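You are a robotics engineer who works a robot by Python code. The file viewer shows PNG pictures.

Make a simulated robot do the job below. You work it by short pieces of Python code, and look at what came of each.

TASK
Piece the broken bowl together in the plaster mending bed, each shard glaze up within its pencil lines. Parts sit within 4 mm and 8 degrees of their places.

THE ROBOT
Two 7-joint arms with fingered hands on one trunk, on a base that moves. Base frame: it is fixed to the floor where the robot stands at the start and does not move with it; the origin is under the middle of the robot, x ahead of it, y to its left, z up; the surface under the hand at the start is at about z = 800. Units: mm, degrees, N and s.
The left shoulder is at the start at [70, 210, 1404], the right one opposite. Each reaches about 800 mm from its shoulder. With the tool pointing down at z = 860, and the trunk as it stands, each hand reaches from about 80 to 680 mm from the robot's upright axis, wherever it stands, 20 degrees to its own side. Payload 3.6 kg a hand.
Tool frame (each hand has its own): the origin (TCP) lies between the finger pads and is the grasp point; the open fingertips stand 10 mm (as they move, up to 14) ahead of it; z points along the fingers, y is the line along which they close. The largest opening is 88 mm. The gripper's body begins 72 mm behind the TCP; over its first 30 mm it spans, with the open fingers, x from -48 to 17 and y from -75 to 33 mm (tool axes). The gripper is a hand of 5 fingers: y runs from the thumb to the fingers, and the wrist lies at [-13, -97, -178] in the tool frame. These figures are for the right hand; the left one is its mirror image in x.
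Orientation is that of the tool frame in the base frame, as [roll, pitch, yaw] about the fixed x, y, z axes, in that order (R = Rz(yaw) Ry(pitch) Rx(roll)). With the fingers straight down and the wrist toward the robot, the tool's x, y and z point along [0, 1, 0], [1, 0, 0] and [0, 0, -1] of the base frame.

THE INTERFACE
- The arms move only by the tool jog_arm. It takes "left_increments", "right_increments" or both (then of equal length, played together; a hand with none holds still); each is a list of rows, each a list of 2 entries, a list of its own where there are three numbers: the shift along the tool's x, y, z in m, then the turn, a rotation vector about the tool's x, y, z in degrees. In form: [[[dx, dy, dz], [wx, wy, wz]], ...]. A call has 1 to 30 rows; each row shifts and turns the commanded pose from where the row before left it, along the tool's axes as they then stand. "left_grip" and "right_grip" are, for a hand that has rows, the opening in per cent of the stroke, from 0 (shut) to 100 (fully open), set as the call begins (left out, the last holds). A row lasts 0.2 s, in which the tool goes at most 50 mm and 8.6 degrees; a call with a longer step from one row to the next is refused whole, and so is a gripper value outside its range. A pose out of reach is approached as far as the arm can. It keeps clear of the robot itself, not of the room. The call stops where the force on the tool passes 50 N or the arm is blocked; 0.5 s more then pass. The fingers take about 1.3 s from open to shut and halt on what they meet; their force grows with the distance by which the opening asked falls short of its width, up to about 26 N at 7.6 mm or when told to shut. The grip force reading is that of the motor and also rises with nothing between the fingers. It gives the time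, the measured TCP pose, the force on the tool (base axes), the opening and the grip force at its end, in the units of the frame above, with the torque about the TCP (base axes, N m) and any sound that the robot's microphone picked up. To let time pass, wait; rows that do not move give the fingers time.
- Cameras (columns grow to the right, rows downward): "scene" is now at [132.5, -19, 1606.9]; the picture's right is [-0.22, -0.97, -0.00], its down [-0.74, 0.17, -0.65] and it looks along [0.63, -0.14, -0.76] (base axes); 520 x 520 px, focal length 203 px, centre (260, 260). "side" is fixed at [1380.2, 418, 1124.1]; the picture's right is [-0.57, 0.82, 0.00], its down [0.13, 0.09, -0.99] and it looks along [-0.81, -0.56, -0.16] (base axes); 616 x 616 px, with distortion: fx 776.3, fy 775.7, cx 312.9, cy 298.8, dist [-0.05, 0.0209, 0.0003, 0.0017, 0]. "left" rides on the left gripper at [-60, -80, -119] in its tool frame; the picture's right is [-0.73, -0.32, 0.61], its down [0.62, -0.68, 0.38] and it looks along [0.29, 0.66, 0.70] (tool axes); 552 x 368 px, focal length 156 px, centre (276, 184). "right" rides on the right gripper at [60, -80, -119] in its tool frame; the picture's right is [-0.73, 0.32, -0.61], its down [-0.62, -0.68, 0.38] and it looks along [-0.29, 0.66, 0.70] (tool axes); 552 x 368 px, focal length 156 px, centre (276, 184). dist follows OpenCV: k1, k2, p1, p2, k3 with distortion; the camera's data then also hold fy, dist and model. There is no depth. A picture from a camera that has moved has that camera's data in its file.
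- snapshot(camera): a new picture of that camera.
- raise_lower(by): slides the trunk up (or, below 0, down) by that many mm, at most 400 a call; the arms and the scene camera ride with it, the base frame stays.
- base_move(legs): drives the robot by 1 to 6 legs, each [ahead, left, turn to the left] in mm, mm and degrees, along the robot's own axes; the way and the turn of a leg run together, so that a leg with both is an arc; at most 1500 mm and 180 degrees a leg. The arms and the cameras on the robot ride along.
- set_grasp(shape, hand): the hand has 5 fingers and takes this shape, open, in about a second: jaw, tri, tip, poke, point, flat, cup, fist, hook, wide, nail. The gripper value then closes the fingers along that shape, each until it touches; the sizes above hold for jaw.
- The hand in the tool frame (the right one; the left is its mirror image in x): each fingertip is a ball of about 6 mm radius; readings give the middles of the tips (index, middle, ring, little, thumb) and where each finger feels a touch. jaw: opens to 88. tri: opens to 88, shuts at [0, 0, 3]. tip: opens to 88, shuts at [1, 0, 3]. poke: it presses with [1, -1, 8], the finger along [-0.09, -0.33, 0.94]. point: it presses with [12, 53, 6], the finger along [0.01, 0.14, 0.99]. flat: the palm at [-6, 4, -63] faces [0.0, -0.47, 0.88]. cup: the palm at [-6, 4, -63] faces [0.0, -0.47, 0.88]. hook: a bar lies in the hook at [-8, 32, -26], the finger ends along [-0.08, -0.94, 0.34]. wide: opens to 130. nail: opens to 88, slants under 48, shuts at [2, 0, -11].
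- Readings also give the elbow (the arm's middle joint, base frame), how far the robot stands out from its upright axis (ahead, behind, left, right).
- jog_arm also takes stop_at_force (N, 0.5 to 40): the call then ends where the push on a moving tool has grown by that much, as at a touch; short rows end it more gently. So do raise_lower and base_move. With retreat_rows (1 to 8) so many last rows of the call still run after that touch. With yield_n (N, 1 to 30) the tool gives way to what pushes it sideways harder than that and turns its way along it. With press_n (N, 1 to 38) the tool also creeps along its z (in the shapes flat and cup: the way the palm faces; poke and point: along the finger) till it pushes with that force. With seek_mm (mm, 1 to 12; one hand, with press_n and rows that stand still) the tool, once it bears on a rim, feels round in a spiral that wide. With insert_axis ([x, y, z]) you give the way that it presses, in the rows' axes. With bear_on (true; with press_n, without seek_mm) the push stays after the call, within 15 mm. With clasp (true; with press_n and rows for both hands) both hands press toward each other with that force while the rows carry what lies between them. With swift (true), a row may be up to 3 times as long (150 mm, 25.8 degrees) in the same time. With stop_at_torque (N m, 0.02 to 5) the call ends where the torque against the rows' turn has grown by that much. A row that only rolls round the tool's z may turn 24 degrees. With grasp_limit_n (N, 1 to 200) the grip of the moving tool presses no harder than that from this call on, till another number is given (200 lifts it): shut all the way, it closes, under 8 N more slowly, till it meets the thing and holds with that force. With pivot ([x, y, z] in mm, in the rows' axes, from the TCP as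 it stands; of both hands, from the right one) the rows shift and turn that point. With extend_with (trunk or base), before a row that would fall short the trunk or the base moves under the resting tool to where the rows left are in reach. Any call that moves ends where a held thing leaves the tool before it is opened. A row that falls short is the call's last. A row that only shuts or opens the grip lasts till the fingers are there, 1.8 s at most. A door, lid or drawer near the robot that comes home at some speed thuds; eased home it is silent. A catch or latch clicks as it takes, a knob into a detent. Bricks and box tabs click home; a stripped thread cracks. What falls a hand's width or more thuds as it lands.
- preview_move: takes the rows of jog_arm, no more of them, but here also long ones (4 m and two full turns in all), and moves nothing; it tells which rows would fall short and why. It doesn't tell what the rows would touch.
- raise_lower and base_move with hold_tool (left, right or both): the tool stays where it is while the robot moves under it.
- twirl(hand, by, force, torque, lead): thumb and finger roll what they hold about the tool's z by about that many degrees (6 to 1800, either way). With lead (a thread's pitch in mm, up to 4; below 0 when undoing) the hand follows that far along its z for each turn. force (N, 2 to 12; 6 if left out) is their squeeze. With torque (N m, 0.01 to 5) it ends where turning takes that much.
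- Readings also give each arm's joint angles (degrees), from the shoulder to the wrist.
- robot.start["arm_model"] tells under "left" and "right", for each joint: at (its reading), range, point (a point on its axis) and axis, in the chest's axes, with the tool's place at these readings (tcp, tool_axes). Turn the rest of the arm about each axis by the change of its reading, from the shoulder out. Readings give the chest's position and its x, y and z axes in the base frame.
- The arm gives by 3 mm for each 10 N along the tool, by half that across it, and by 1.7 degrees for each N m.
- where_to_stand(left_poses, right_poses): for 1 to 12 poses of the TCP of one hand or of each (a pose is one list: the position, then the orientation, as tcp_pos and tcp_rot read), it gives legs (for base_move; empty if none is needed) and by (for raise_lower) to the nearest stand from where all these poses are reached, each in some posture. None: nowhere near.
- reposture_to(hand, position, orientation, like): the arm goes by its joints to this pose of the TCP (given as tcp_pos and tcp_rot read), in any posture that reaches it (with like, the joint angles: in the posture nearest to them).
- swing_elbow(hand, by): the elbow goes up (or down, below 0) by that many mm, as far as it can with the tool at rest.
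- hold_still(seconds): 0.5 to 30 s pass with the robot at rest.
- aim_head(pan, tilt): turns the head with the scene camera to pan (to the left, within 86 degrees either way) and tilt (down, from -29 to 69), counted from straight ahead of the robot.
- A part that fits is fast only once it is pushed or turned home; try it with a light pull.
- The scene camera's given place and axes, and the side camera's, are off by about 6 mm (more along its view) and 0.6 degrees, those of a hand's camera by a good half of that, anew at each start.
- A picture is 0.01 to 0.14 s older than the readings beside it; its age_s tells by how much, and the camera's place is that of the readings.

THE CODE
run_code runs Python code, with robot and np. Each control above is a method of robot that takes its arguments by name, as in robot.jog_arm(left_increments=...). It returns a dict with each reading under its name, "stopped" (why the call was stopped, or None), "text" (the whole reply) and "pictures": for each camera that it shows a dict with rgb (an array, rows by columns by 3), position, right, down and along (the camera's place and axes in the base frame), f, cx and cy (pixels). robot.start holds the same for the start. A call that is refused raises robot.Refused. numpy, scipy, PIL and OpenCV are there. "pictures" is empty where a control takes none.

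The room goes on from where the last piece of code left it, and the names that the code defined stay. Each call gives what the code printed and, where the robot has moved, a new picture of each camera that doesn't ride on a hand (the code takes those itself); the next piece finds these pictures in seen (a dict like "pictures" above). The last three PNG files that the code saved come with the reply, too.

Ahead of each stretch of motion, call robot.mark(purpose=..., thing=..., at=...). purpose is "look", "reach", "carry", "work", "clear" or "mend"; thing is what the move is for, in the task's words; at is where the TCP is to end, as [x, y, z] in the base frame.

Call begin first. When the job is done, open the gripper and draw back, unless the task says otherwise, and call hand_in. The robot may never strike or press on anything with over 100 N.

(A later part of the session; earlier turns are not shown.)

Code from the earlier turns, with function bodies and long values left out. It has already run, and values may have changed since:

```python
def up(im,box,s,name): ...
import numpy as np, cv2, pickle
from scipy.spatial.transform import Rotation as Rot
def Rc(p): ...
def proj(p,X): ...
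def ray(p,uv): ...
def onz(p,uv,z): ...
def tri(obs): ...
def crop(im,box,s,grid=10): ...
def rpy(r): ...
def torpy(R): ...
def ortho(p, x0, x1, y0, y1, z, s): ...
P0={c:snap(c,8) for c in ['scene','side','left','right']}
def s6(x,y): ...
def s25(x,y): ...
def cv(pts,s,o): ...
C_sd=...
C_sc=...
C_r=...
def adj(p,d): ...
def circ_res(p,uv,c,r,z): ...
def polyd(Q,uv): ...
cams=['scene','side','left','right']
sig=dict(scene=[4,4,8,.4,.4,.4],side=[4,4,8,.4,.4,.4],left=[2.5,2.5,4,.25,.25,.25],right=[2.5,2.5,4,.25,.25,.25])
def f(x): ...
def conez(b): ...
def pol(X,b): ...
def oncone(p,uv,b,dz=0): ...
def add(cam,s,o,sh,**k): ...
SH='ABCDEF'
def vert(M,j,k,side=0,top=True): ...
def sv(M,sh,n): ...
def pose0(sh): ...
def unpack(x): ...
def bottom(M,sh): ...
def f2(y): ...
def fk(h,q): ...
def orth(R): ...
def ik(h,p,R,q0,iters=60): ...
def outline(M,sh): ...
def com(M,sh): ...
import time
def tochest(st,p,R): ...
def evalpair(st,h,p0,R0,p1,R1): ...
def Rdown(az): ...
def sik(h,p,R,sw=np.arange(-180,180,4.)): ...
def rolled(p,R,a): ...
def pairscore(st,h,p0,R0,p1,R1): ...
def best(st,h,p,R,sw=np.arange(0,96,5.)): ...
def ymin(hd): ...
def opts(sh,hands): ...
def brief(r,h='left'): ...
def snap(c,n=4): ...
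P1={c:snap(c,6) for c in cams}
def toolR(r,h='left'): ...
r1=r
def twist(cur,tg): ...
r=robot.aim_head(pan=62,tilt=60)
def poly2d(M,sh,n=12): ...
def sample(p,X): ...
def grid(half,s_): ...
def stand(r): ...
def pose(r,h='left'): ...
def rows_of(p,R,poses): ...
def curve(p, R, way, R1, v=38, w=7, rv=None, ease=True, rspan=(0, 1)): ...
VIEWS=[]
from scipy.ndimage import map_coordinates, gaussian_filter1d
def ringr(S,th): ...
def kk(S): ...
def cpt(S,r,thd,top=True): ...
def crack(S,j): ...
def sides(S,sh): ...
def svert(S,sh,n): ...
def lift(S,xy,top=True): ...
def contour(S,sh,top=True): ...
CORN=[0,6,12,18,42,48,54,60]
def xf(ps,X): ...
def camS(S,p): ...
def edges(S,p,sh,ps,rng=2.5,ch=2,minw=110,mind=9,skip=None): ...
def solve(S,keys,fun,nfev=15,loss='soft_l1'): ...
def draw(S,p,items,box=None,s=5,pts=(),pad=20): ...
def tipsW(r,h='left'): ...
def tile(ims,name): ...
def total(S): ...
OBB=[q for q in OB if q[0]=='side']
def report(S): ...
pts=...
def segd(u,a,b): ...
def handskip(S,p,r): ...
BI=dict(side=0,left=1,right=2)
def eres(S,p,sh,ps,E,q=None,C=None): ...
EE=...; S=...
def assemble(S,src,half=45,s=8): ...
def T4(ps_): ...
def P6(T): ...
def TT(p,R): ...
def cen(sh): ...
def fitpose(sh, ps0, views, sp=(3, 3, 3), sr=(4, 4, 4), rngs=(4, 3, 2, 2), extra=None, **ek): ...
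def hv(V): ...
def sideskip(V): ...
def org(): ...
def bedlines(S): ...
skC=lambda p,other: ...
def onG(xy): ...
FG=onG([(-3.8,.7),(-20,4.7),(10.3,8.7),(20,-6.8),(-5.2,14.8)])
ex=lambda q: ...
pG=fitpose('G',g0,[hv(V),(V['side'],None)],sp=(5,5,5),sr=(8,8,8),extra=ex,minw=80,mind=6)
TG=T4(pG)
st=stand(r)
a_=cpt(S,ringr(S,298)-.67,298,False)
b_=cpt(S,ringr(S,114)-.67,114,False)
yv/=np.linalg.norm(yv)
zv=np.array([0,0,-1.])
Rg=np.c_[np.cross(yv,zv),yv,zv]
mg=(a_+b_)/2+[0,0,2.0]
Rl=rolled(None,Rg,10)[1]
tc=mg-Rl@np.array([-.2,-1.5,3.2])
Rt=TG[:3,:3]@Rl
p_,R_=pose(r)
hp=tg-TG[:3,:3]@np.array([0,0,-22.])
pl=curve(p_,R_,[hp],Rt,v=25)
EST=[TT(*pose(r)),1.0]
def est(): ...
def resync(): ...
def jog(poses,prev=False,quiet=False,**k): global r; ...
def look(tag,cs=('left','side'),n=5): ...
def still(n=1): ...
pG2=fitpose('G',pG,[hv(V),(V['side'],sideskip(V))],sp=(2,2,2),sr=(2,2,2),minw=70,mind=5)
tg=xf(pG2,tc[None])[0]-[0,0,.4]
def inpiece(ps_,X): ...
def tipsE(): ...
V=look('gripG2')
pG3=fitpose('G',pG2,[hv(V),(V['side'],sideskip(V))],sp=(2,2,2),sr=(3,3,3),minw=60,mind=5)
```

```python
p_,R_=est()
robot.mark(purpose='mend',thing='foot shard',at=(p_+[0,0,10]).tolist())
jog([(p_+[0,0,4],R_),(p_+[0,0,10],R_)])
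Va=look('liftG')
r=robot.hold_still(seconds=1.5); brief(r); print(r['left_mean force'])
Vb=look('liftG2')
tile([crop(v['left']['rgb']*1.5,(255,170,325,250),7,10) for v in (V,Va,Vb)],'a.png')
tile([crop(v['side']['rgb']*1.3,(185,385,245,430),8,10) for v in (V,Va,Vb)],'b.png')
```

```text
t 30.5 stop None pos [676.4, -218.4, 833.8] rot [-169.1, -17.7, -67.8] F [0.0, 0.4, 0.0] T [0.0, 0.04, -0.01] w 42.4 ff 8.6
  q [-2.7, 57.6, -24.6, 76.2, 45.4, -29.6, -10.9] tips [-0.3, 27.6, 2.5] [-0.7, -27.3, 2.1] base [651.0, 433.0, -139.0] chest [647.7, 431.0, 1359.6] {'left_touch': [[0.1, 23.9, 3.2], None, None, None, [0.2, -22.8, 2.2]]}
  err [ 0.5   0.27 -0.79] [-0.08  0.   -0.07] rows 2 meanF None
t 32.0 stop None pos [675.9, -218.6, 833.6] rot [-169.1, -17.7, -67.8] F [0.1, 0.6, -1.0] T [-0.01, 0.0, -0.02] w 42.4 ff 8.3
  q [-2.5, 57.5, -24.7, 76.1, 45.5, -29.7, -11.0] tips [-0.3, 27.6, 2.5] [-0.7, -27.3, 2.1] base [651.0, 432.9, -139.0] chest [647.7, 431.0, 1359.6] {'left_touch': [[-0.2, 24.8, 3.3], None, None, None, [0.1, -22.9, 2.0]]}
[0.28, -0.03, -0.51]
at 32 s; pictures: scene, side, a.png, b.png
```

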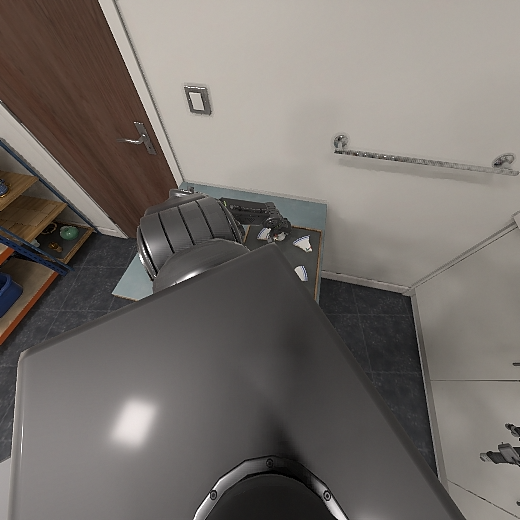

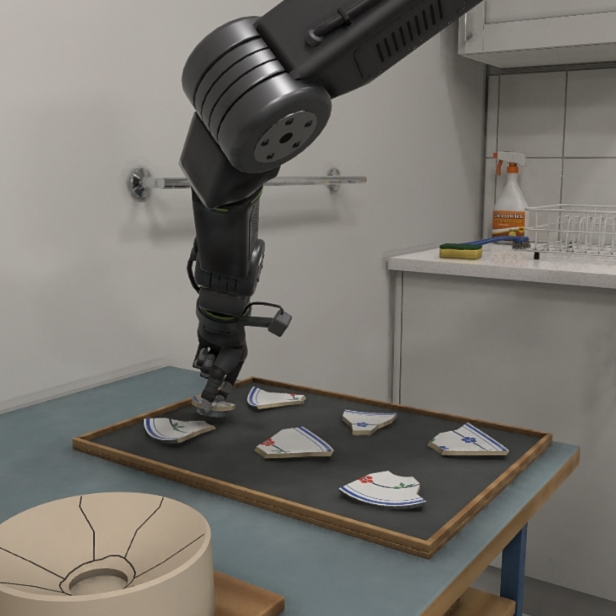

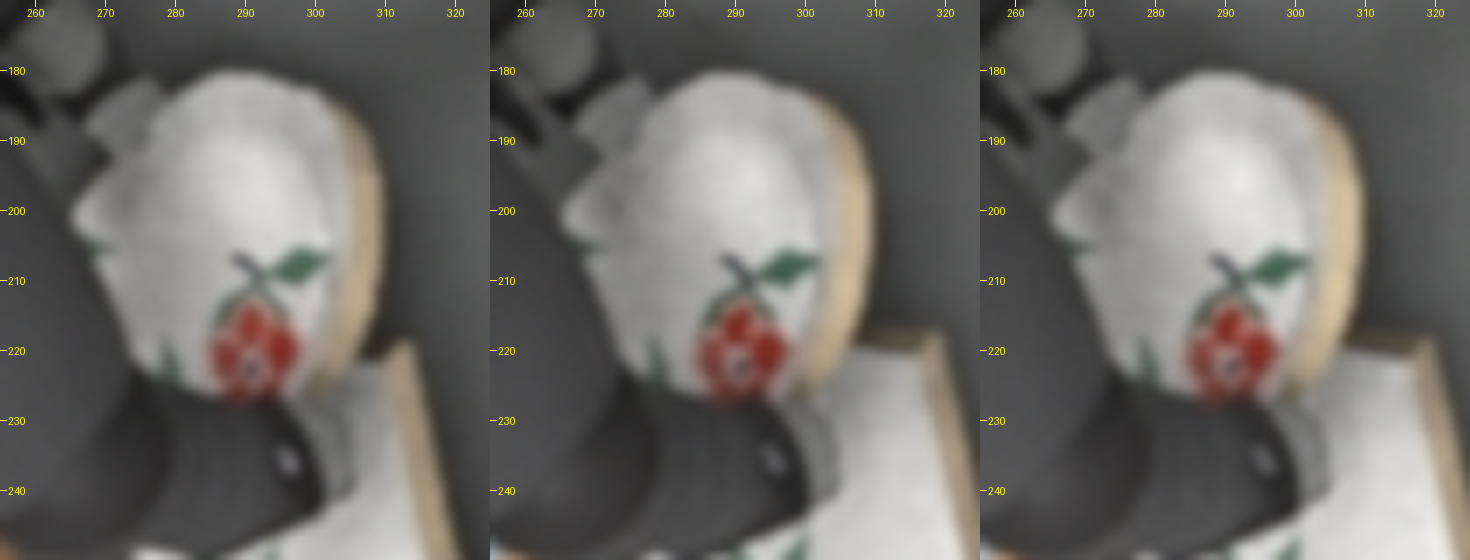

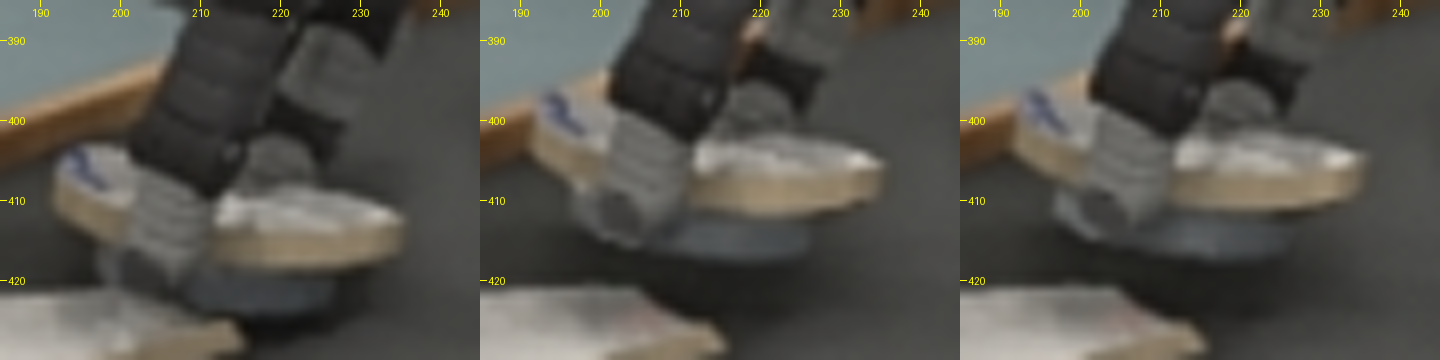

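```python
V=Vb
ul=np.array([(288.3,206.3),(302.5,207),(278.5,217.5),(271.5,205.5),(290.8,222.3)])
ql=camS(S,V['left'])
ex=lambda q:[(proj(ql,xf(q,FG))-ul).ravel()/.8]
g0=pG2.copy(); g0[5]+=9.5
g0=fitpose('G',g0,[(V['side'],sideskip(V))],sp=(2,2,2),sr=(3,3,3),extra=ex,minw=60,mind=5,rngs=(2.5,2))
pG3=fitpose('G',g0,[hv(V),(V['side'],sideskip(V))],sp=(2,2,2),sr=(3,3,3),extra=ex,minw=60,mind=5,rngs=(1.75,1.75))
print(inpiece(pG3,tipsE()))
tile([draw(S,V['left'],[xf(pG3,contour(S,'G')),xf(pG3,FG)],(255,170,325,250),9,tipsW(V['r'])),draw(S,V['side'],[xf(pG3,contour(S,'G'))],(185,385,245,430),12,tipsW(V['r']))],'a.png')
H=np.linalg.inv(EST[0])@T4(pG3); print(H)
Tt=TT(org(),np.eye(3))@np.linalg.inv(H); print(Tt[:3,3],torpy(Tt[:3,:3]))
p_,R_=est(); hp=Tt[:3,3]+[0,0,34]
pl=curve(p_,R_,[p_+[15,8,30],p_+[110,65,62],hp+[-100,-60,32],hp],Tt[:3,:3],v=26,rspan=(.04,.95))
print(len(pl),jog(pl,True))
```

```text
fit G shift [-4.63 -0.99 -1.12] turn [0.94 2.49 0.3 ] n [32] rms 0.58
fit G shift [ 0.1  -0.24 -0.03] turn [ 0.17 -0.31  0.48] n [21, 32] rms 0.48
[[ 12.09 -22.27   4.87]
 [-11.65  27.22   6.17]]
[[ 0.89  0.41  0.21 -2.88]
 [ 0.42 -0.91 -0.02  2.4 ]
 [ 0.18  0.11 -0.98  7.39]
 [ 0.    0.    0.    1.  ]]
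[1048.63    9.79  843.73] [-178.94  -12.23   24.9 ]
23 every row is in reach
left fingertips at the last pose, as now bent (base frame): [[1061.0, -15.0, 875.0], [1044.0, 11.0, 928.0], [1055.0, 18.0, 936.0], [1061.0, 22.0, 941.0], [1037.0, 35.0, 877.0]]
at 32 s; pictures: scene, side, a.png
```

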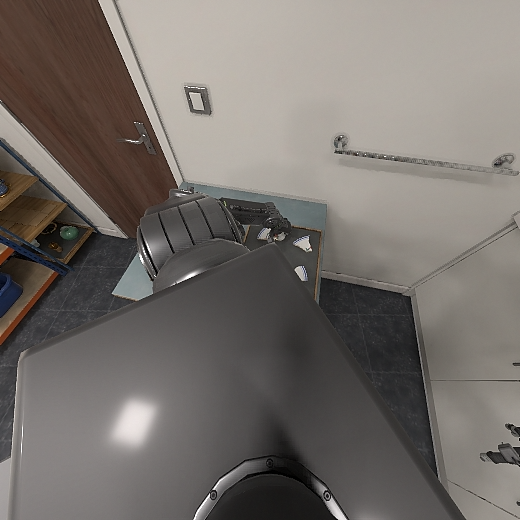

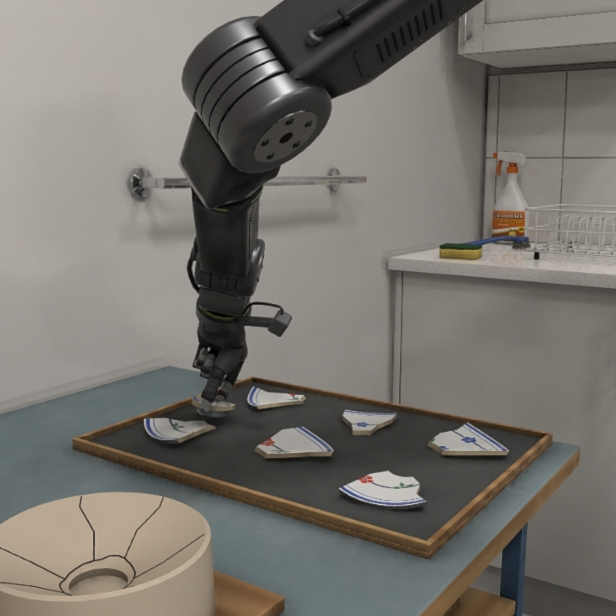

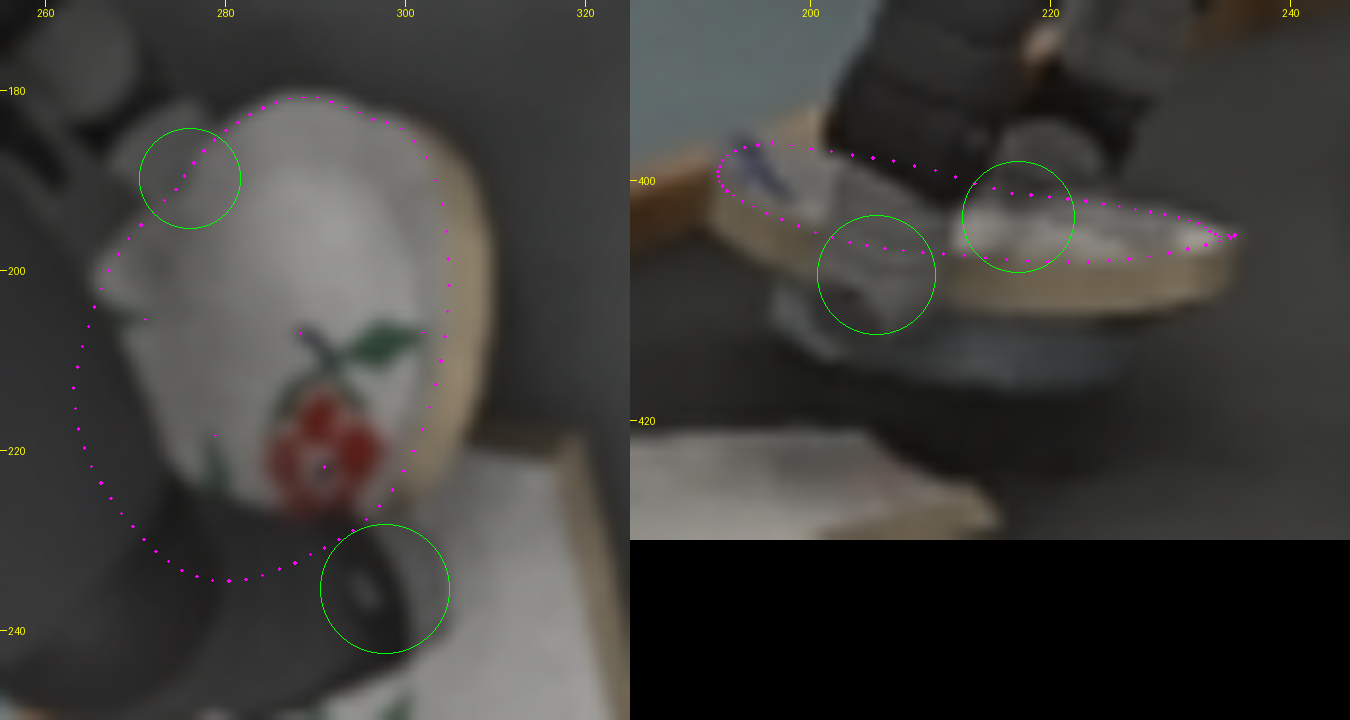

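```python
VliftG=V
robot.mark(purpose='carry',thing='foot shard',at=hp.tolist())
jog(pl)
V=look('overbedG')
gp=P6(EST[0]@H)
draw(S,V['left'],bedlines(S)+[xf(gp,contour(S,'G'))],(210,130,400,320),6,tipsW(V['r'])).save('a.png')
draw(S,V['side'],bedlines(S)+[xf(gp,contour(S,'G'))],(0,460,230,616),6,tipsW(V['r'])).save('b.png')
```

```text
t 38.0 stop None pos [1046.6, 9.1, 879.3] rot [-178.6, -12.6, 24.7] F [-0.5, -0.6, -0.6] T [-0.01, 0.01, 0.02] w 42.1 ff 8.4
  q [-54.9, 4.2, 52.8, 103.0, 13.8, -44.6, 34.1] tips [-0.3, 27.6, 2.5] [-0.7, -27.3, 2.1] base [651.0, 432.9, -139.0] chest [648.5, 432.0, 1357.4] {'left_touch': [[0.3, 25.2, 3.1], None, None, None, [-0.2, -23.0, 2.1]]}
  err [-2.03 -0.69  1.57] [ 0.45 -0.2  -0.12] rows 23 meanF None
at 38 s; pictures: scene, side, a.png, b.png
```

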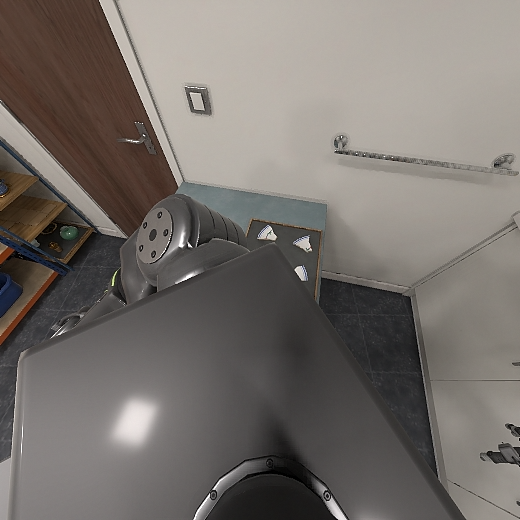

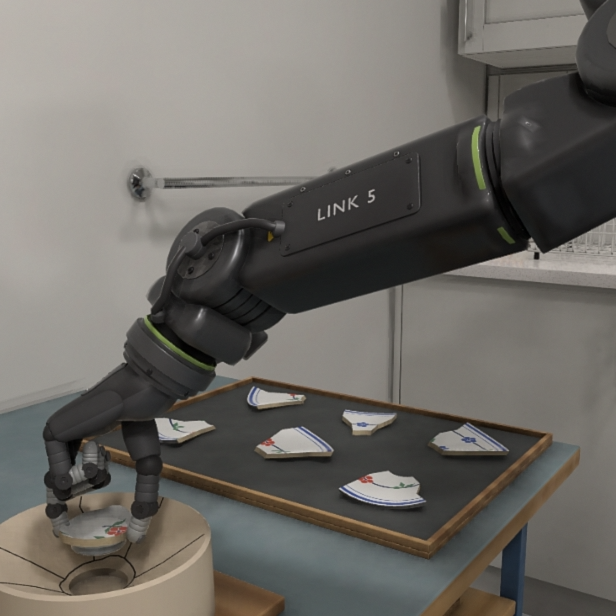

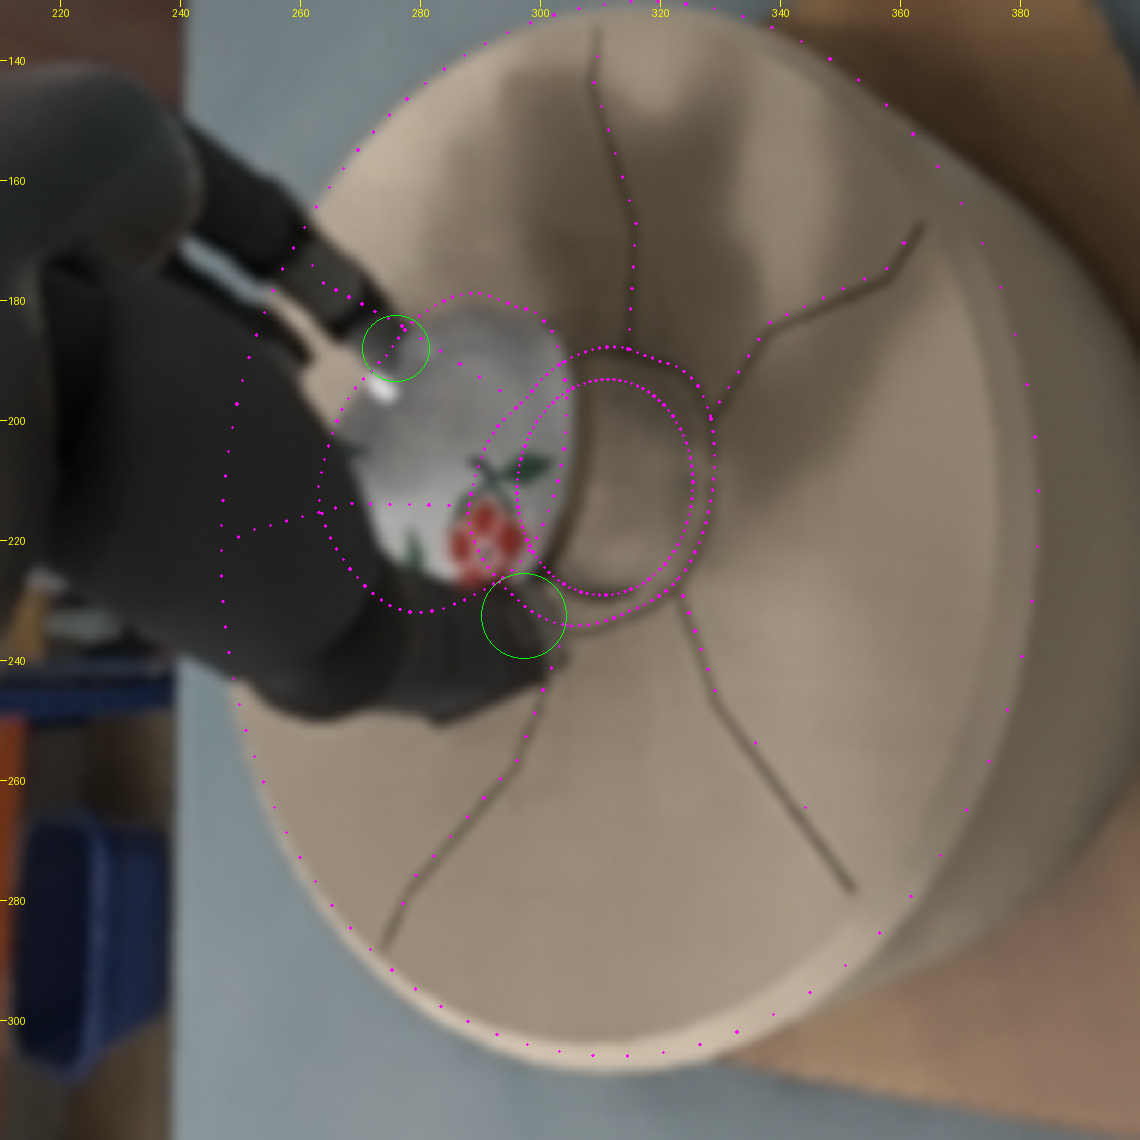

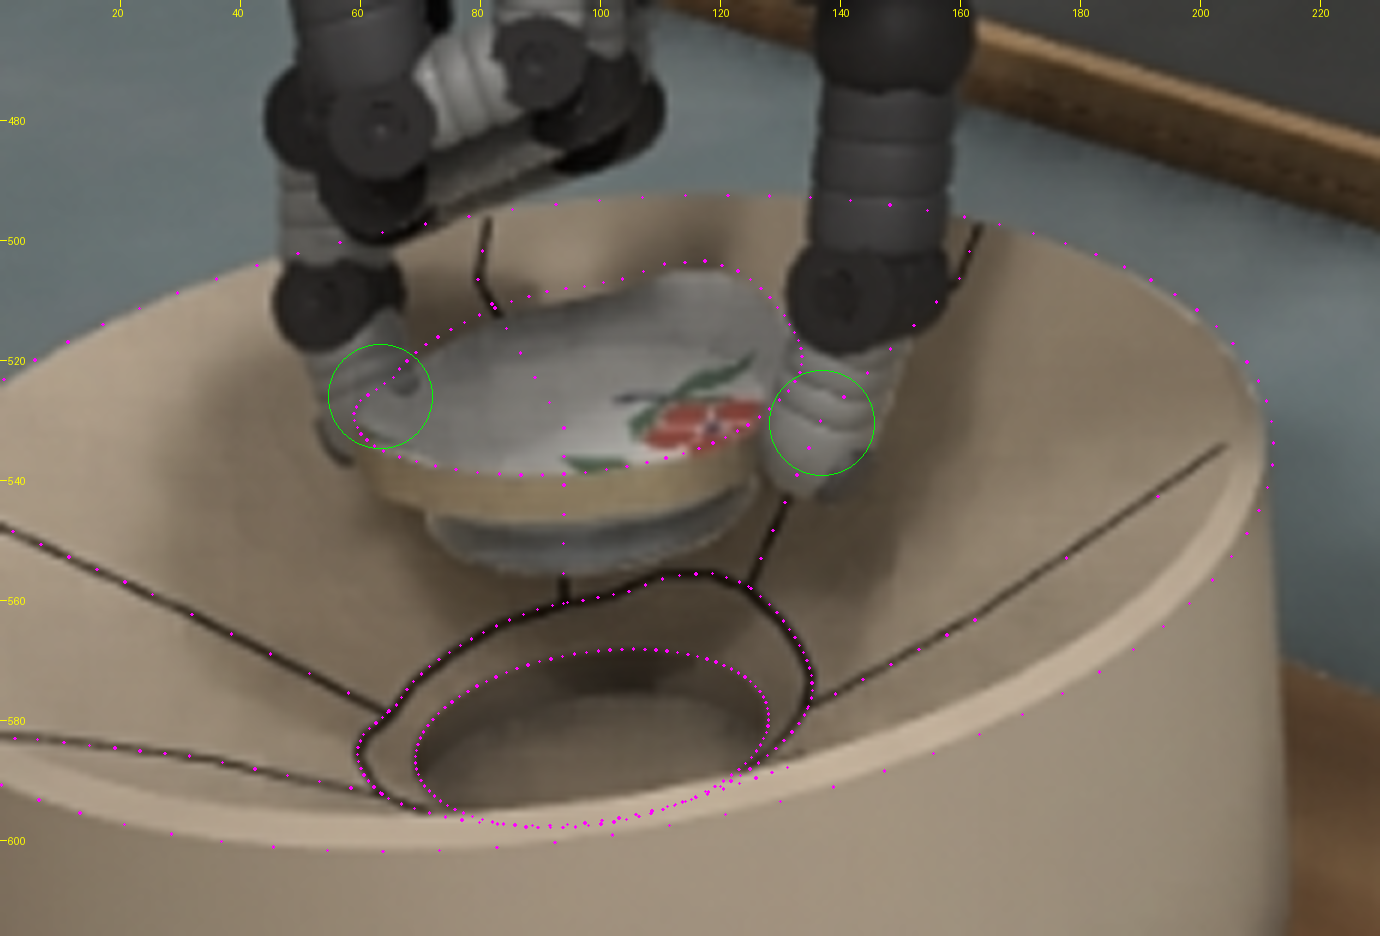

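```python
lib3=r'''
def camT(p): return TT(np.array(p['position'],float),Rc(p).T)
def setcam(p,T):
    q=dict(p); q['position']=T[:3,3]; q['right'],q['down'],q['along']=T[:3,:3].T; return q
def corr(T,d):
    R=Rot.from_rotvec(np.radians(d[3:])).as_matrix(); return TT(T[:3,3]+d[:3],R@T[:3,:3])
def toolT(S,V): return corr(V['T'],S[V['id']]) if V.get('id') in S else V['T']
def camS(S,p):
    if p['cam']=='left': return adj(setcam(p,toolT(S,p['V'])@MOUNT),S['c_left'])
    d=S['c_'+p['cam']]
    if p.get('vid') in S: d=d+S[p['vid']]
    return adj(p,d)
def tipsV(S,V): T=toolT(S,V); return T[:3,3]+np.array(V['r']['left_fingertips'])[[0,4]]@T[:3,:3].T
def handskip(S,V):
    ti,tt=proj(camS(S,V['left']),tipsV(S,V))
    def sk(i,u):
        d,t=segd(u,tt,(225,205)); d2,t2=segd(u,ti,(225,160))
        return d<12+t*28 or d2<8+t2*12 or u[0]<222
    return sk
def sideskip(S,V):
    q=camS(S,V['side']); X=tipsV(S,V); T=toolT(S,V); W=proj(q,X); W2=proj(q,X-45*T[:3,2]-np.outer([10,-10],T[:3,1])); rad=8*776/((X[0]-q['position'])@q['along'])
    return lambda i,u: any(segd(u,a,b)[0]<rad+2 for a,b in zip(W,W2))
def skipf(S,V,c): return handskip(S,V) if c=='left' else sideskip(S,V)
def white(p):
    if 'wh' not in p:
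        I=p['rgb'].astype(np.float32); p['wh']=I.min(2)-1.5*np.maximum(I[...,0]-I[...,2]-4,0)
    return p['wh']
def normals(U,closed=True):
    T=np.roll(U,-1,0)-np.roll(U,1,0) if closed else np.gradient(U,axis=0); T=T/(np.linalg.norm(T,axis=1)[:,None]+1e-9); return T,np.c_[T[:,1],-T[:,0]]
def profile(im,u,t,n,s): return np.mean([map_coordinates(im,[u[1]+s*n[1]+o*t[1]-.5,u[0]+s*n[0]+o*t[0]-.5],order=1) for o in (-.7,0,.7)],0)
def edges(S,p,sh,ps,rng=2.5,minw=75,mind=7,skip=None):
    U=proj(camS(S,p),xf(ps,contour(S,sh))); T,N=normals(U); N*=np.sign(np.sum(U[:,0]*np.roll(U[:,1],-1)-U[:,1]*np.roll(U[:,0],-1)))
    im=white(p); H,W=im.shape; s=np.arange(-rng-1.5,rng+1.51,.25); out=[]
    for i in range(len(U)):
        if (sh!='G' and i in CORN) or (skip is not None and skip(i,U[i])) or not(5<U[i,0]<W-5 and 5<U[i,1]<H-5): continue
        pr=profile(im,U[i],T[i],N[i],s); g=-gaussian_filter1d(pr,2,order=1)*4; k=6+np.argmax(g[6:-6])
        if k<=6 or k>=len(s)-7 or g[k]<mind or pr[max(k-6,0)]<minw: continue
        dk=.5*(g[k-1]-g[k+1])/(g[k-1]-2*g[k]+g[k+1]+1e-9); out.append((i,*(U[i]+(s[k]+dk*.25)*N[i]),*N[i]))
    return np.array(out).reshape(-1,5)
def pencil(S):
    o=S['bed'][[0,1,6]]; t=np.arange(0,360,8.); L=[o+cpt(S,ringr(S,t),t,False)]
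    for j in range(6):
        Vv=cpt(S,*crack(S,j),False); L.append(o+np.vstack([Vv[i]+(Vv[i+1]-Vv[i])*np.array(u)[:,None] for i,u in enumerate(([.2,.4,.6,.8],[.2,.4,.6,.8],[.1,.2]))]))
    return L
def lineobs(S,p,rng=2.5,skip=None,minc=1.2):
    q=camS(S,p); im=p['rgb'].mean(2); H,W=im.shape; s=np.arange(-rng-3,rng+3.01,.25); out=[]; i0=0; b=S['bed']
    for j,X in enumerate(pencil(S)):
        U=proj(q,X); T,N=normals(U,j==0)
        for i in range(len(U)):
            if (skip is not None and skip(i,U[i])) or not(7<U[i,0]<W-7 and 7<U[i,1]<H-7): continue
            d=q['position']-X[i]; Y=X[i]+d*(b[2]-X[i,2])/d[2]
            if np.hypot(Y[0]-b[0],Y[1]-b[1])>b[4]-3 and X[i,2]<b[2]-3: continue
            pr=profile(im,U[i],T[i],N[i],s); g=gaussian_filter1d(pr,3,order=2,mode='nearest')*16; k=12+np.argmax(g[12:-12])
            if k<=12 or k>=len(s)-13 or g[k]<minc or min(pr[k-10],pr[k+10])<pr[k]+4: continue
            dk=.5*(g[k-1]-g[k+1])/(g[k-1]-2*g[k]+g[k+1]+1e-9); out.append((i0+i,*(U[i]+(s[k]+dk*.25)*N[i]),*N[i]))
        i0+=len(U)
    return np.array(out).reshape(-1,5)
def nres(q,X,E): return ((proj(q,X[E[:,0].astype(int)])-E[:,1:3])*E[:,3:5]).sum(1)
def inpiece(ps_,X): return (np.atleast_2d(X)-ps_[3:])@T4(ps_)[:3,:3]
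def touchres(S,sh,h,tch):
    X=inpiece(h,tch); C=contour(S,sh)[:,:2]; return polyd(np.vstack([C,C[:1]]),X[:,:2])
def touches(r): t=r['left_touch']; return np.array([t[0],t[4]],float)
def look(tag,cs=('left','side'),n=5):
    V={c:snap(c,n) for c in cs}; V['r']={k:v for k,v in r.items() if k!='pictures'}; V['tag']=tag; V['T']=EST[0].copy(); V['id']='w%d'%len(VIEWS)
    V['Tc']=camT(V['left'])@np.linalg.inv(MOUNT)
    pickle.dump(V,open('v%03d.pkl'%len(VIEWS),'wb')); V['left']['V']=V; VIEWS.append(V); return V
'''
open('lib3.py','w').write(lib3); exec(lib3)
V0=dict(left=P0['left'],T=TT(*pose(robot.start)),r=robot.start,id='w100'); V1=dict(left=P1['left'],side=P1['side'],T=TT(*pose(r1)),r=r1,id='w101')
for i,v in enumerate(VIEWS):
    v['id']='w%d'%i
    if 'T' not in v: v['T']=TT(*pose(v['r']))
Ms=[np.linalg.inv(v['T'])@camT(v['left']) for v in [V0,V1]+VIEWS]
print(np.array([m[:3,3] for m in Ms]))
MOUNT=TT(np.array([-60,-80,-119.]),Rot.from_matrix([m[:3,:3] for m in Ms]).mean().as_matrix()); print(MOUNT.T*100)
for v in [V0,V1]+VIEWS:
    v['left']['V']=v; v['Tc']=camT(v['left'])@np.linalg.inv(MOUNT); print(v.get('tag'),v['Tc'][:3,3]-v['T'][:3,3])
print([(i,v['tag']) for i,v in enumerate(VIEWS)])
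```

```text
[[ -61.11  -80.7  -118.99]
 [ -61.52  -79.56 -118.86]
 [ -59.03  -79.05 -120.61]
 [ -59.36  -80.86 -119.67]
 [ -59.21  -80.1  -119.66]
 [ -59.38  -80.72 -119.87]
 [ -59.38  -80.72 -119.87]
 [ -59.46  -78.98 -119.14]
 [ -59.25  -80.47 -120.49]
 [ -59.65  -78.72 -119.46]
 [ -59.59  -78.83 -119.53]
 [ -58.64  -81.3  -119.47]]
[[   -72.56    -32.32     60.76      0.  ]
 [    62.44    -68.04     38.37      0.  ]
 [    28.94     65.78     69.54      0.  ]
 [ -6000.    -8000.   -11900.      100.  ]]
None [-0.81 -0.62  0.17]
None [-1.08 -0.67 -0.11]
hoverG [ 0.36 -1.64  1.61]
atG [0.55 0.45 0.61]
gripG [ 0.55 -0.15  0.47]
overbedG [0.65 0.43 0.87]
afterdrop [0.65 0.43 0.87]
hoverG2 [-0.45 -1.01  0.2 ]
gripG2 [ 0.57 -0.16  1.67]
liftG [-0.79 -0.85  0.35]
liftG2 [-0.69 -0.78  0.39]
overbedG [0.51 1.63 0.73]
[(0, 'hoverG'), (1, 'atG'), (2, 'gripG'), (3, 'overbedG'), (4, 'afterdrop'), (5, 'hoverG2'), (6, 'gripG2'), (7, 'liftG'), (8, 'liftG2'), (9, 'overbedG')]
at 38 s; pictures: none, as the robot has not moved
```

```python
MOUNT[:3,3]=np.mean([m[:3,3] for m in Ms],0); print(MOUNT[:3,3])
def avgT(A,B): return TT((A[:3,3]+B[:3,3])/2,Rot.from_matrix([A[:3,:3],B[:3,:3]]).mean().as_matrix())
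for v in [V0,V1]+VIEWS:
    v['Tc']=camT(v['left'])@np.linalg.inv(MOUNT); v['T0']=v['T']; v['T']=avgT(v['T'],v['Tc'])
for k in ('v0l','v1l','vGl'): S.pop(k,None)
S['pG2']=pG.copy(); S['hG']=P6(H)
USE=[V0,V1]+[VIEWS[i] for i in (0,1,4,5,8,9)]
for v in USE: S[v['id']]=np.zeros(6)
def getpose(S,V,pk): return P6(toolT(S,V)@T4(S[pk])) if pk[0]=='h' else S[pk]
EV=[(None,P0['side'],k,'p'+k) for k in 'ABCDEFG']+[(None,P0['right'],k,'p'+k) for k in 'ABCEFG']+[(None,P1['right'],k,'p'+k) for k in 'EFG']
for v,ks in ((V0,'ABDE'),(V1,'ABCDEFG'),(VIEWS[0],'CFG'),(VIEWS[1],'FG'),(VIEWS[4],'BEF'),(VIEWS[5],'BE')): EV+=[(v,v['left'],k,'p'+k) for k in ks]
EV+=[(VIEWS[4],VIEWS[4]['left'],'G','pG2'),(VIEWS[4],VIEWS[4]['side'],'G','pG2'),(VIEWS[5],VIEWS[5]['left'],'G','pG2')]
EV+=[(VIEWS[i],VIEWS[i][c],'G','hG') for i in (8,9) for c in ('left','side')]
LV=[(None,P0['side']),(VIEWS[9],VIEWS[9]['left'])]
S['FG']=FG[:,:2].ravel().copy()
FEAT=[(VIEWS[4],'left','pG2',[0,1,2,3,4],[(318.5,223.2),(323,236.3),(307.5,218),(313.3,207),(309.4,229.9)]),(VIEWS[4],'side','pG2',[3],[(204,408.7)]),
 (VIEWS[5],'left','pG2',[0,1,2,3,4],[(302.8,211.8),(317,213.1),(293.3,222.8),(286,210.2),(305.8,226.5)]),
 (VIEWS[8],'left','hG',[0,1,2,3,4],[(288.3,206.3),(302.5,207),(278.5,217.5),(271.5,205.5),(290.8,222.3)]),
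 (VIEWS[9],'side','hG',[0,1,2,4],[(102.6,526.4),(125.3,518.6),(93.5,536.6),(118.7,531.1)]),
 (VIEWS[0],'left','pG',[0,1,2,3],[(304.4,226.4),(308.6,241),(293.8,219.4),(300.4,206.6)])]
TIPV=[(V1,[(336.5,329.7),(422.3,334.7)]),(VIEWS[0],[(194,372),(227,386.5)]),(VIEWS[9],[(61,529),(134.7,534)])]
S['tipoff']=np.zeros(1)
TCH=[('G','hG',np.mean([touches(VIEWS[i]['r']) for i in (6,7,8,9)],0))]
RIMPX=[(VIEWS[9],cv([(313,217),(400,105),(500,37),(620,8),(760,38),(228,685),(265,820),(350,945),(470,1045),(620,1073),(760,1045),(870,968)],6,(210,130)))]
def total(S):
    o=[S['c_'+c]/np.array(sig[c])/1.3 for c in cams]+[S[v]/np.array([.7,.7,.7,.1,.1,.1]) for v in S if v[0] in 'vw']
    b=S['bed']; cx,cy,zt,ro,ri,rr,zr,zb=b; X=S['X'].reshape(-1,3); qs={}
    def cam(p):
        if id(p) not in qs: qs[id(p)]=camS(S,p)
        return qs[id(p)]
    Q={c:cam(P0[c]) for c in cams}
    for k,ob in enumerate(pts.values()):
        for c,u in ob: o.append((proj(Q[c],X[k])[0]-u)/1.)
    o+=[circ_res(Q['side'],C_sd['out'],(cx,cy),ro,zt)/.4,circ_res(Q['side'],C_sd['inn'],(cx,cy),ri,zt)/.5,circ_res(Q['side'],C_sd['rec'],(cx,cy),rr,zr)/.4,circ_res(Q['side'],C_sd['recb'],(cx,cy),rr,zb)/.7]
    for c,u in (('scene',C_sc),('right',C_r)): o.append(circ_res(Q[c],u,(cx,cy),ro,zt)/.8)
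    for v,u in RIMPX: o.append(circ_res(cam(v['left']),u,(cx,cy),ro,zt)/1.)
    o+=[(X[:4,2]-X[:4,2].mean())/.5,[(X[4,2]-X[5,2])/.5]]
    PX=np.vstack(pencil(S))
    for (v,p),E in zip(LV,LE): o.append(nres(cam(p),PX,E)/.4)
    o.append((np.roll(S['ring'],1)+np.roll(S['ring'],-1)-2*S['ring'])/1.); o.append([(S['m'][2]-1)/.6]); o.append(S['bias']/.5); o.append(S['tipoff']/2)
    for c,sh,n,u in OBB: o.append((proj(Q[c],xf(S['p'+sh],svert(S,sh,n)))[0]-u)/1.)
    Cs={k:contour(S,k) for k in SH+'G'}
    for (v,p,sh,pk),E in zip(EV,EE): o.append((nres(cam(p),xf(getpose(S,v,pk),Cs[sh]),E)+S['bias'][BI[p['cam']]])/(.8 if sh!='G' else 1.))
    F2=S['FG'].reshape(-1,2); F3=np.c_[F2,np.maximum(np.hypot(*F2.T)-20,0)*kk(S)+S['m'][1]]; o.append((F2-FG[:,:2])/1.5)
    for v,c,pk,ix,u in FEAT: o.append((proj(cam(v[c]),xf(getpose(S,v,pk),F3[ix]))-np.array(u))/.7)
    for v,u in TIPV: o.append((proj(Q['side'],tipsV(S,v)+S['tipoff']*toolT(S,v)[:3,2])-np.array(u))/1.)
    for sh,hk,tc_ in TCH: o.append(touchres(S,sh,S[hk],tc_)/.25)
    for sh in SH:
        B=xf(S['p'+sh],Cs[sh]-[0,0,S['m'][1]]); o.append([(B[18:43,2].min()-S['ztr'][0])/.5,(B[60:,2].min()-S['ztr'][0])/.5])
    o.append((Rot.from_rotvec(S['pG'][:3]).apply([0,0,1])[:2])/.005); o.append([(S['pG'][5]-S['ztr'][0]-(b[6]-b[7]))/1.])
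    return o
def gather(rg):
    global EE,LE
    EE=[edges(S,p,sh,getpose(S,v,pk),rg,skip=None if v is None else skipf(S,v,p['cam'])) for v,p,sh,pk in EV]
    LE=[]
    for v,p in LV:
        sk=None
        if v is not None:
            s1=skipf(S,v,p['cam']); pg=proj(camS(S,p),xf(getpose(S,v,v['held'][1]),contour(S,v['held'][0]))).astype(np.float32)
            sk=lambda i,u,s1=s1,pg=pg: s1(i,u) or cv2.pointPolygonTest(pg,(float(u[0]),float(u[1])),True)>-9
        LE.append(lineobs(S,p,rg+.5,sk))
VIEWS[9]['held']=('G','hG')
t0=time.time(); KEYS=list(S)
for rg in (3,2):
    gather(rg); S,s_=solve(S,KEYS,total,5); print(len(s_.fun),np.sqrt(np.mean(s_.fun**2)),time.time()-t0,[len(e) for e in LE])
report(S); print({k:S[k] for k in S if k[0]=='w' or k in('bias','tipoff','hG')})
V=VIEWS[9]; gp=getpose(S,V,'hG'); print('G rel bed',gp[3:]-org(),np.degrees(gp[:3]),'tips in G',inpiece(gp,tipsV(S,V)))
draw(S,V['left'],bedlines(S)+[xf(gp,contour(S,'G'))],(230,130,400,320),5,tipsV(S,V)).save('a.png')
draw(S,V['side'],bedlines(S)+[xf(gp,contour(S,'G'))],(0,480,230,616),6,tipsV(S,V)).save('b.png')
```

```text
[ -59.63  -80.   -119.64]
2708 0.6932068571951358 16.67844557762146 [74, 53]
2671 0.535805760159064 33.465208530426025 [74, 53]
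c_scene [-2.   -1.35 -5.86 -0.26  0.34  0.06]
c_side [-0.88  0.01  2.48 -0.04 -0.37  0.29]
c_left [-3.08  4.14  4.88  0.21  0.12 -0.68]
c_right [ 1.76  1.9   1.74 -0.21 -0.27 -0.27]
bed [1048.49    7.27  868.86   80.57   74.56   20.28  835.86  829.24]
m [90.44  5.74  1.42]
ztr [807.35]
ring [28.71 28.74 28.22 27.62 27.09 26.91 26.7  26.25 25.48 24.57 24.07 24.4  24.68 24.92 25.18 25.46 25.83 26.42 27.44 28.69 29.42 29.11 27.6  26.35 26.02 25.71
 25.27 24.74 24.37 24.17 23.82 24.49 25.76 26.7  27.   27.68]
v0r [-0.26 -0.06 -0.57 -0.03  0.08  0.  ]
v1r [ 0.36  0.11  0.47  0.01 -0.2  -0.02]
slope 31.30157428965827
{'bias': array([0.19, 0.63, 0.22]), 'hG': array([ 2.99,  0.73,  0.29, -2.66,  1.36,  7.32]), 'w100': array([ 0.27,  0.22, -0.18,  0.06, -0.02, -0.02]), 'w101': array([-0.5 ,  0.17,  0.3 ,  0.03,  0.02, -0.  ]), 'w0': array([-0.03, -0.08, -0.36,  0.  ,  0.05,  0.03]), 'w1': array([ 0.18, -0.03, -0.03, -0.01,  0.01,  0.  ]), 'w4': array([ 0.28,  0.31,  0.17,  0.03, -0.02, -0.02]), 'w5': array([-0.72, -0.94, -0.27,  0.08,  0.01, -0.24]), 'w8': array([-0.08,  0.  ,  0.22,  0.01,  0.02,  0.  ]), 'w9': array([ 0.13, -0.48, -0.63,  0.02, -0.02, -0.01]), 'tipoff': array([1.02])}
G rel bed [-2.01  0.63 35.08] [ 1.71 -0.64 -2.45] tips in G [[ 13.32 -22.66   5.14]
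 [-12.41  25.84   5.55]]
at 38 s; pictures: a.png, b.png
```

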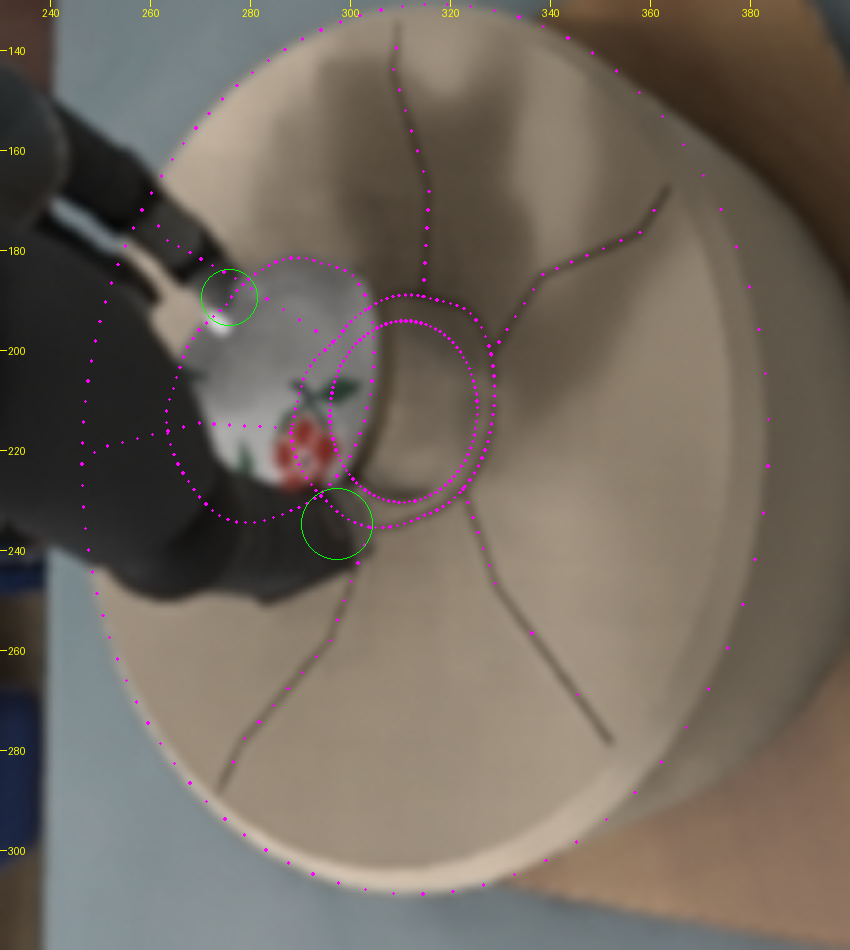

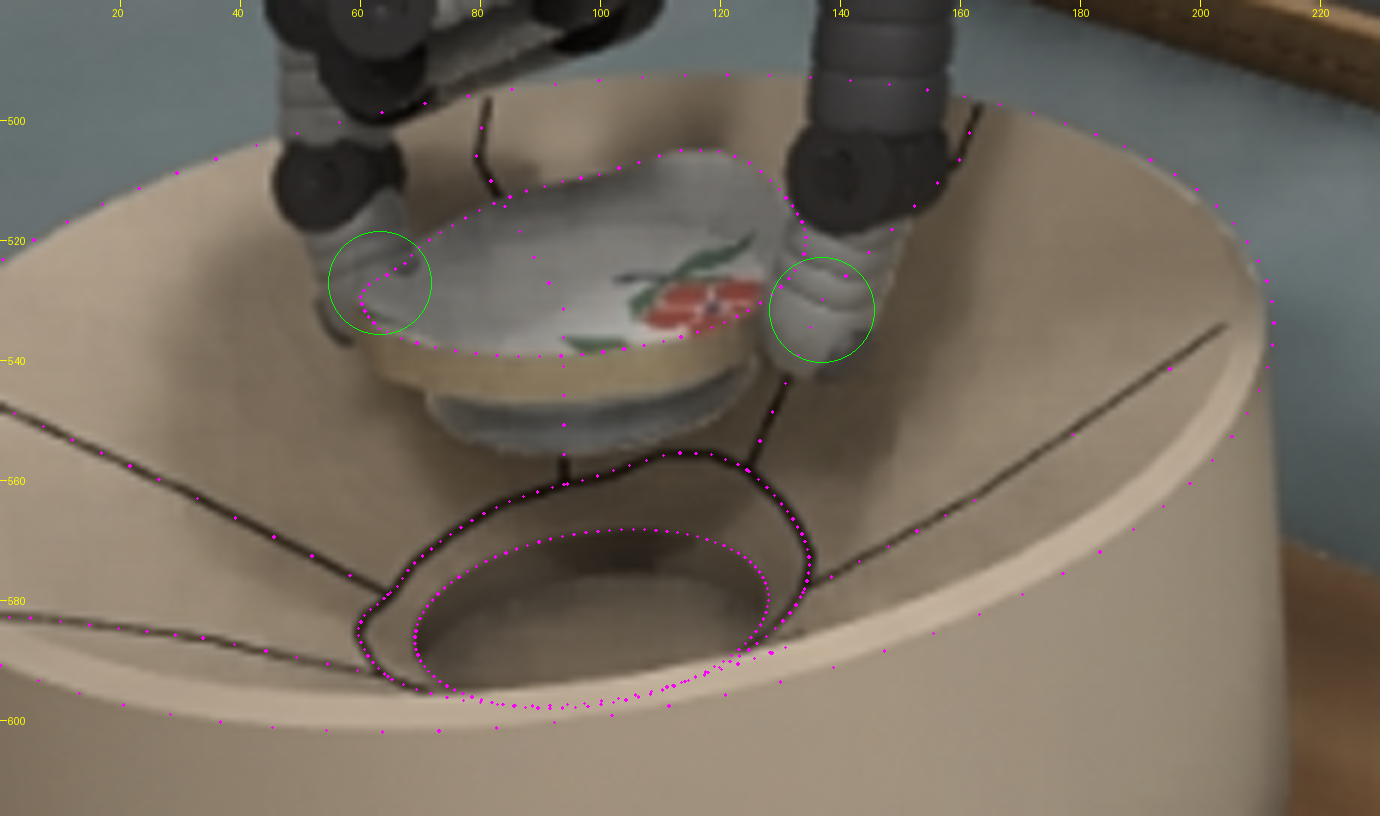

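```python
def gn(S,keys,fun,its=3,c=1.5):
    sz=np.cumsum([0]+[len(S[k]) for k in keys])
    def mk(x):
        T=dict(S)
        for i,k in enumerate(keys): T[k]=x[sz[i]:sz[i+1]].copy()
        return T
    F=lambda x:np.concatenate([np.ravel(a) for a in fun(mk(x))])
    cost=lambda f:np.sum(np.log1p((f/c)**2))
    x=np.concatenate([S[k] for k in keys]); f0=F(x)
    for it in range(its):
        J=np.empty((len(f0),len(x)))
        for i in range(len(x)):
            e=x.copy(); e[i]+=1e-4; J[:,i]=(F(e)-f0)/1e-4
        for inner in range(3):
            fl=f0 if inner==0 else f0+J@dx
            w=1/(1+(fl/c)**2); A=J.T@(J*w[:,None]); dx=-np.linalg.solve(A+1e-7*np.diag(np.diag(A))+1e-6*np.eye(len(x)),J.T@(w*f0))
        for a in (1,.5,.2,.05):
            f1=F(x+a*dx)
            if cost(f1)<cost(f0): x=x+a*dx; f0=f1; break
    sd_=np.sqrt(np.diag(np.linalg.inv(A+1e-6*np.eye(len(x)))))
    return mk(x),f0,{k:sd_[sz[i]:sz[i+1]] for i,k in enumerate(keys)}
t0=time.time()
for rg in (2,2):
    gather(rg); S,f0,SDv=gn(S,KEYS,total,3); print(len(f0),np.sqrt(np.mean(f0**2)),time.time()-t0)
report(S); print({k:S[k] for k in S if k[0]=='w' or k in('bias','tipoff','hG')}); print(SDv['bed'],SDv['c_left'],SDv['hG'])
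V=VIEWS[9]; gp=getpose(S,V,'hG'); print('G rel bed',gp[3:]-org(),np.degrees(gp[:3]),'tips in G',inpiece(gp,tipsV(S,V)))
draw(S,V['side'],bedlines(S)+[xf(gp,contour(S,'G'))],(0,480,230,616),6,tipsV(S,V)).save('b.png')
```

```text
2701 0.5158322600944817 23.13600754737854
2684 0.5048020167387481 45.02102875709534
c_scene [-2.01 -1.81 -5.41 -0.3   0.37  0.11]
c_side [ 1.47 -2.02  3.65  0.02 -0.24  0.21]
c_left [-3.63  4.12  4.12  0.18  0.2  -0.63]
c_right [ 2.33  0.86  1.07 -0.26 -0.29 -0.23]
bed [1047.86    7.96  870.84   80.3    73.93   20.26  837.8   831.23]
m [89.54  5.69  0.85]
ztr [808.91]
ring [28.23 28.12 27.72 27.25 26.83 26.62 26.37 25.86 25.16 24.4  23.99 24.15 24.51 24.88 25.16 25.46 25.83 26.38 27.37 28.57 29.35 28.97 27.5  26.27 25.97 25.64
 25.14 24.6  24.25 24.   23.77 24.32 25.52 26.44 26.74 27.44]
v0r [-0.26 -0.06 -0.45 -0.03  0.06  0.01]
v1r [ 0.37  0.09  0.49  0.01 -0.14 -0.03]
slope 31.616998047678905
{'bias': array([0.22, 0.67, 0.23]), 'hG': array([ 2.99,  0.74,  0.28, -2.2 ,  1.  ,  5.66]), 'w100': array([ 0.86, -0.09, -0.21,  0.02,  0.01, -0.02]), 'w101': array([-0.32,  0.18,  0.33,  0.04, -0.02, -0.  ]), 'w0': array([ 0.11,  0.09, -0.15, -0.  ,  0.04,  0.01]), 'w1': array([ 0.27,  0.07,  0.17, -0.01,  0.01, -0.01]), 'w4': array([ 0.51,  0.74,  0.39,  0.01, -0.  ,  0.02]), 'w5': array([-0.69, -0.69, -0.19, -0.03,  0.01, -0.02]), 'w8': array([ 0.11, -0.11, -0.02,  0.01,  0.02,  0.  ]), 'w9': array([-0.02, -0.08, -0.39,  0.01, -0.  ,  0.  ]), 'tipoff': array([-0.47])}
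[0.82 0.7  1.17 0.26 0.34 0.16 1.19 1.22] [0.82 0.55 0.89 0.1  0.1  0.1 ] [0.02 0.04 0.01 0.55 0.24 1.19]
G rel bed [-1.6   0.67 35.1 ] [ 1.76 -1.08 -2.74] tips in G [[ 13.52 -22.96   3.34]
 [-12.45  25.41   3.91]]
at 38 s; pictures: b.png
```

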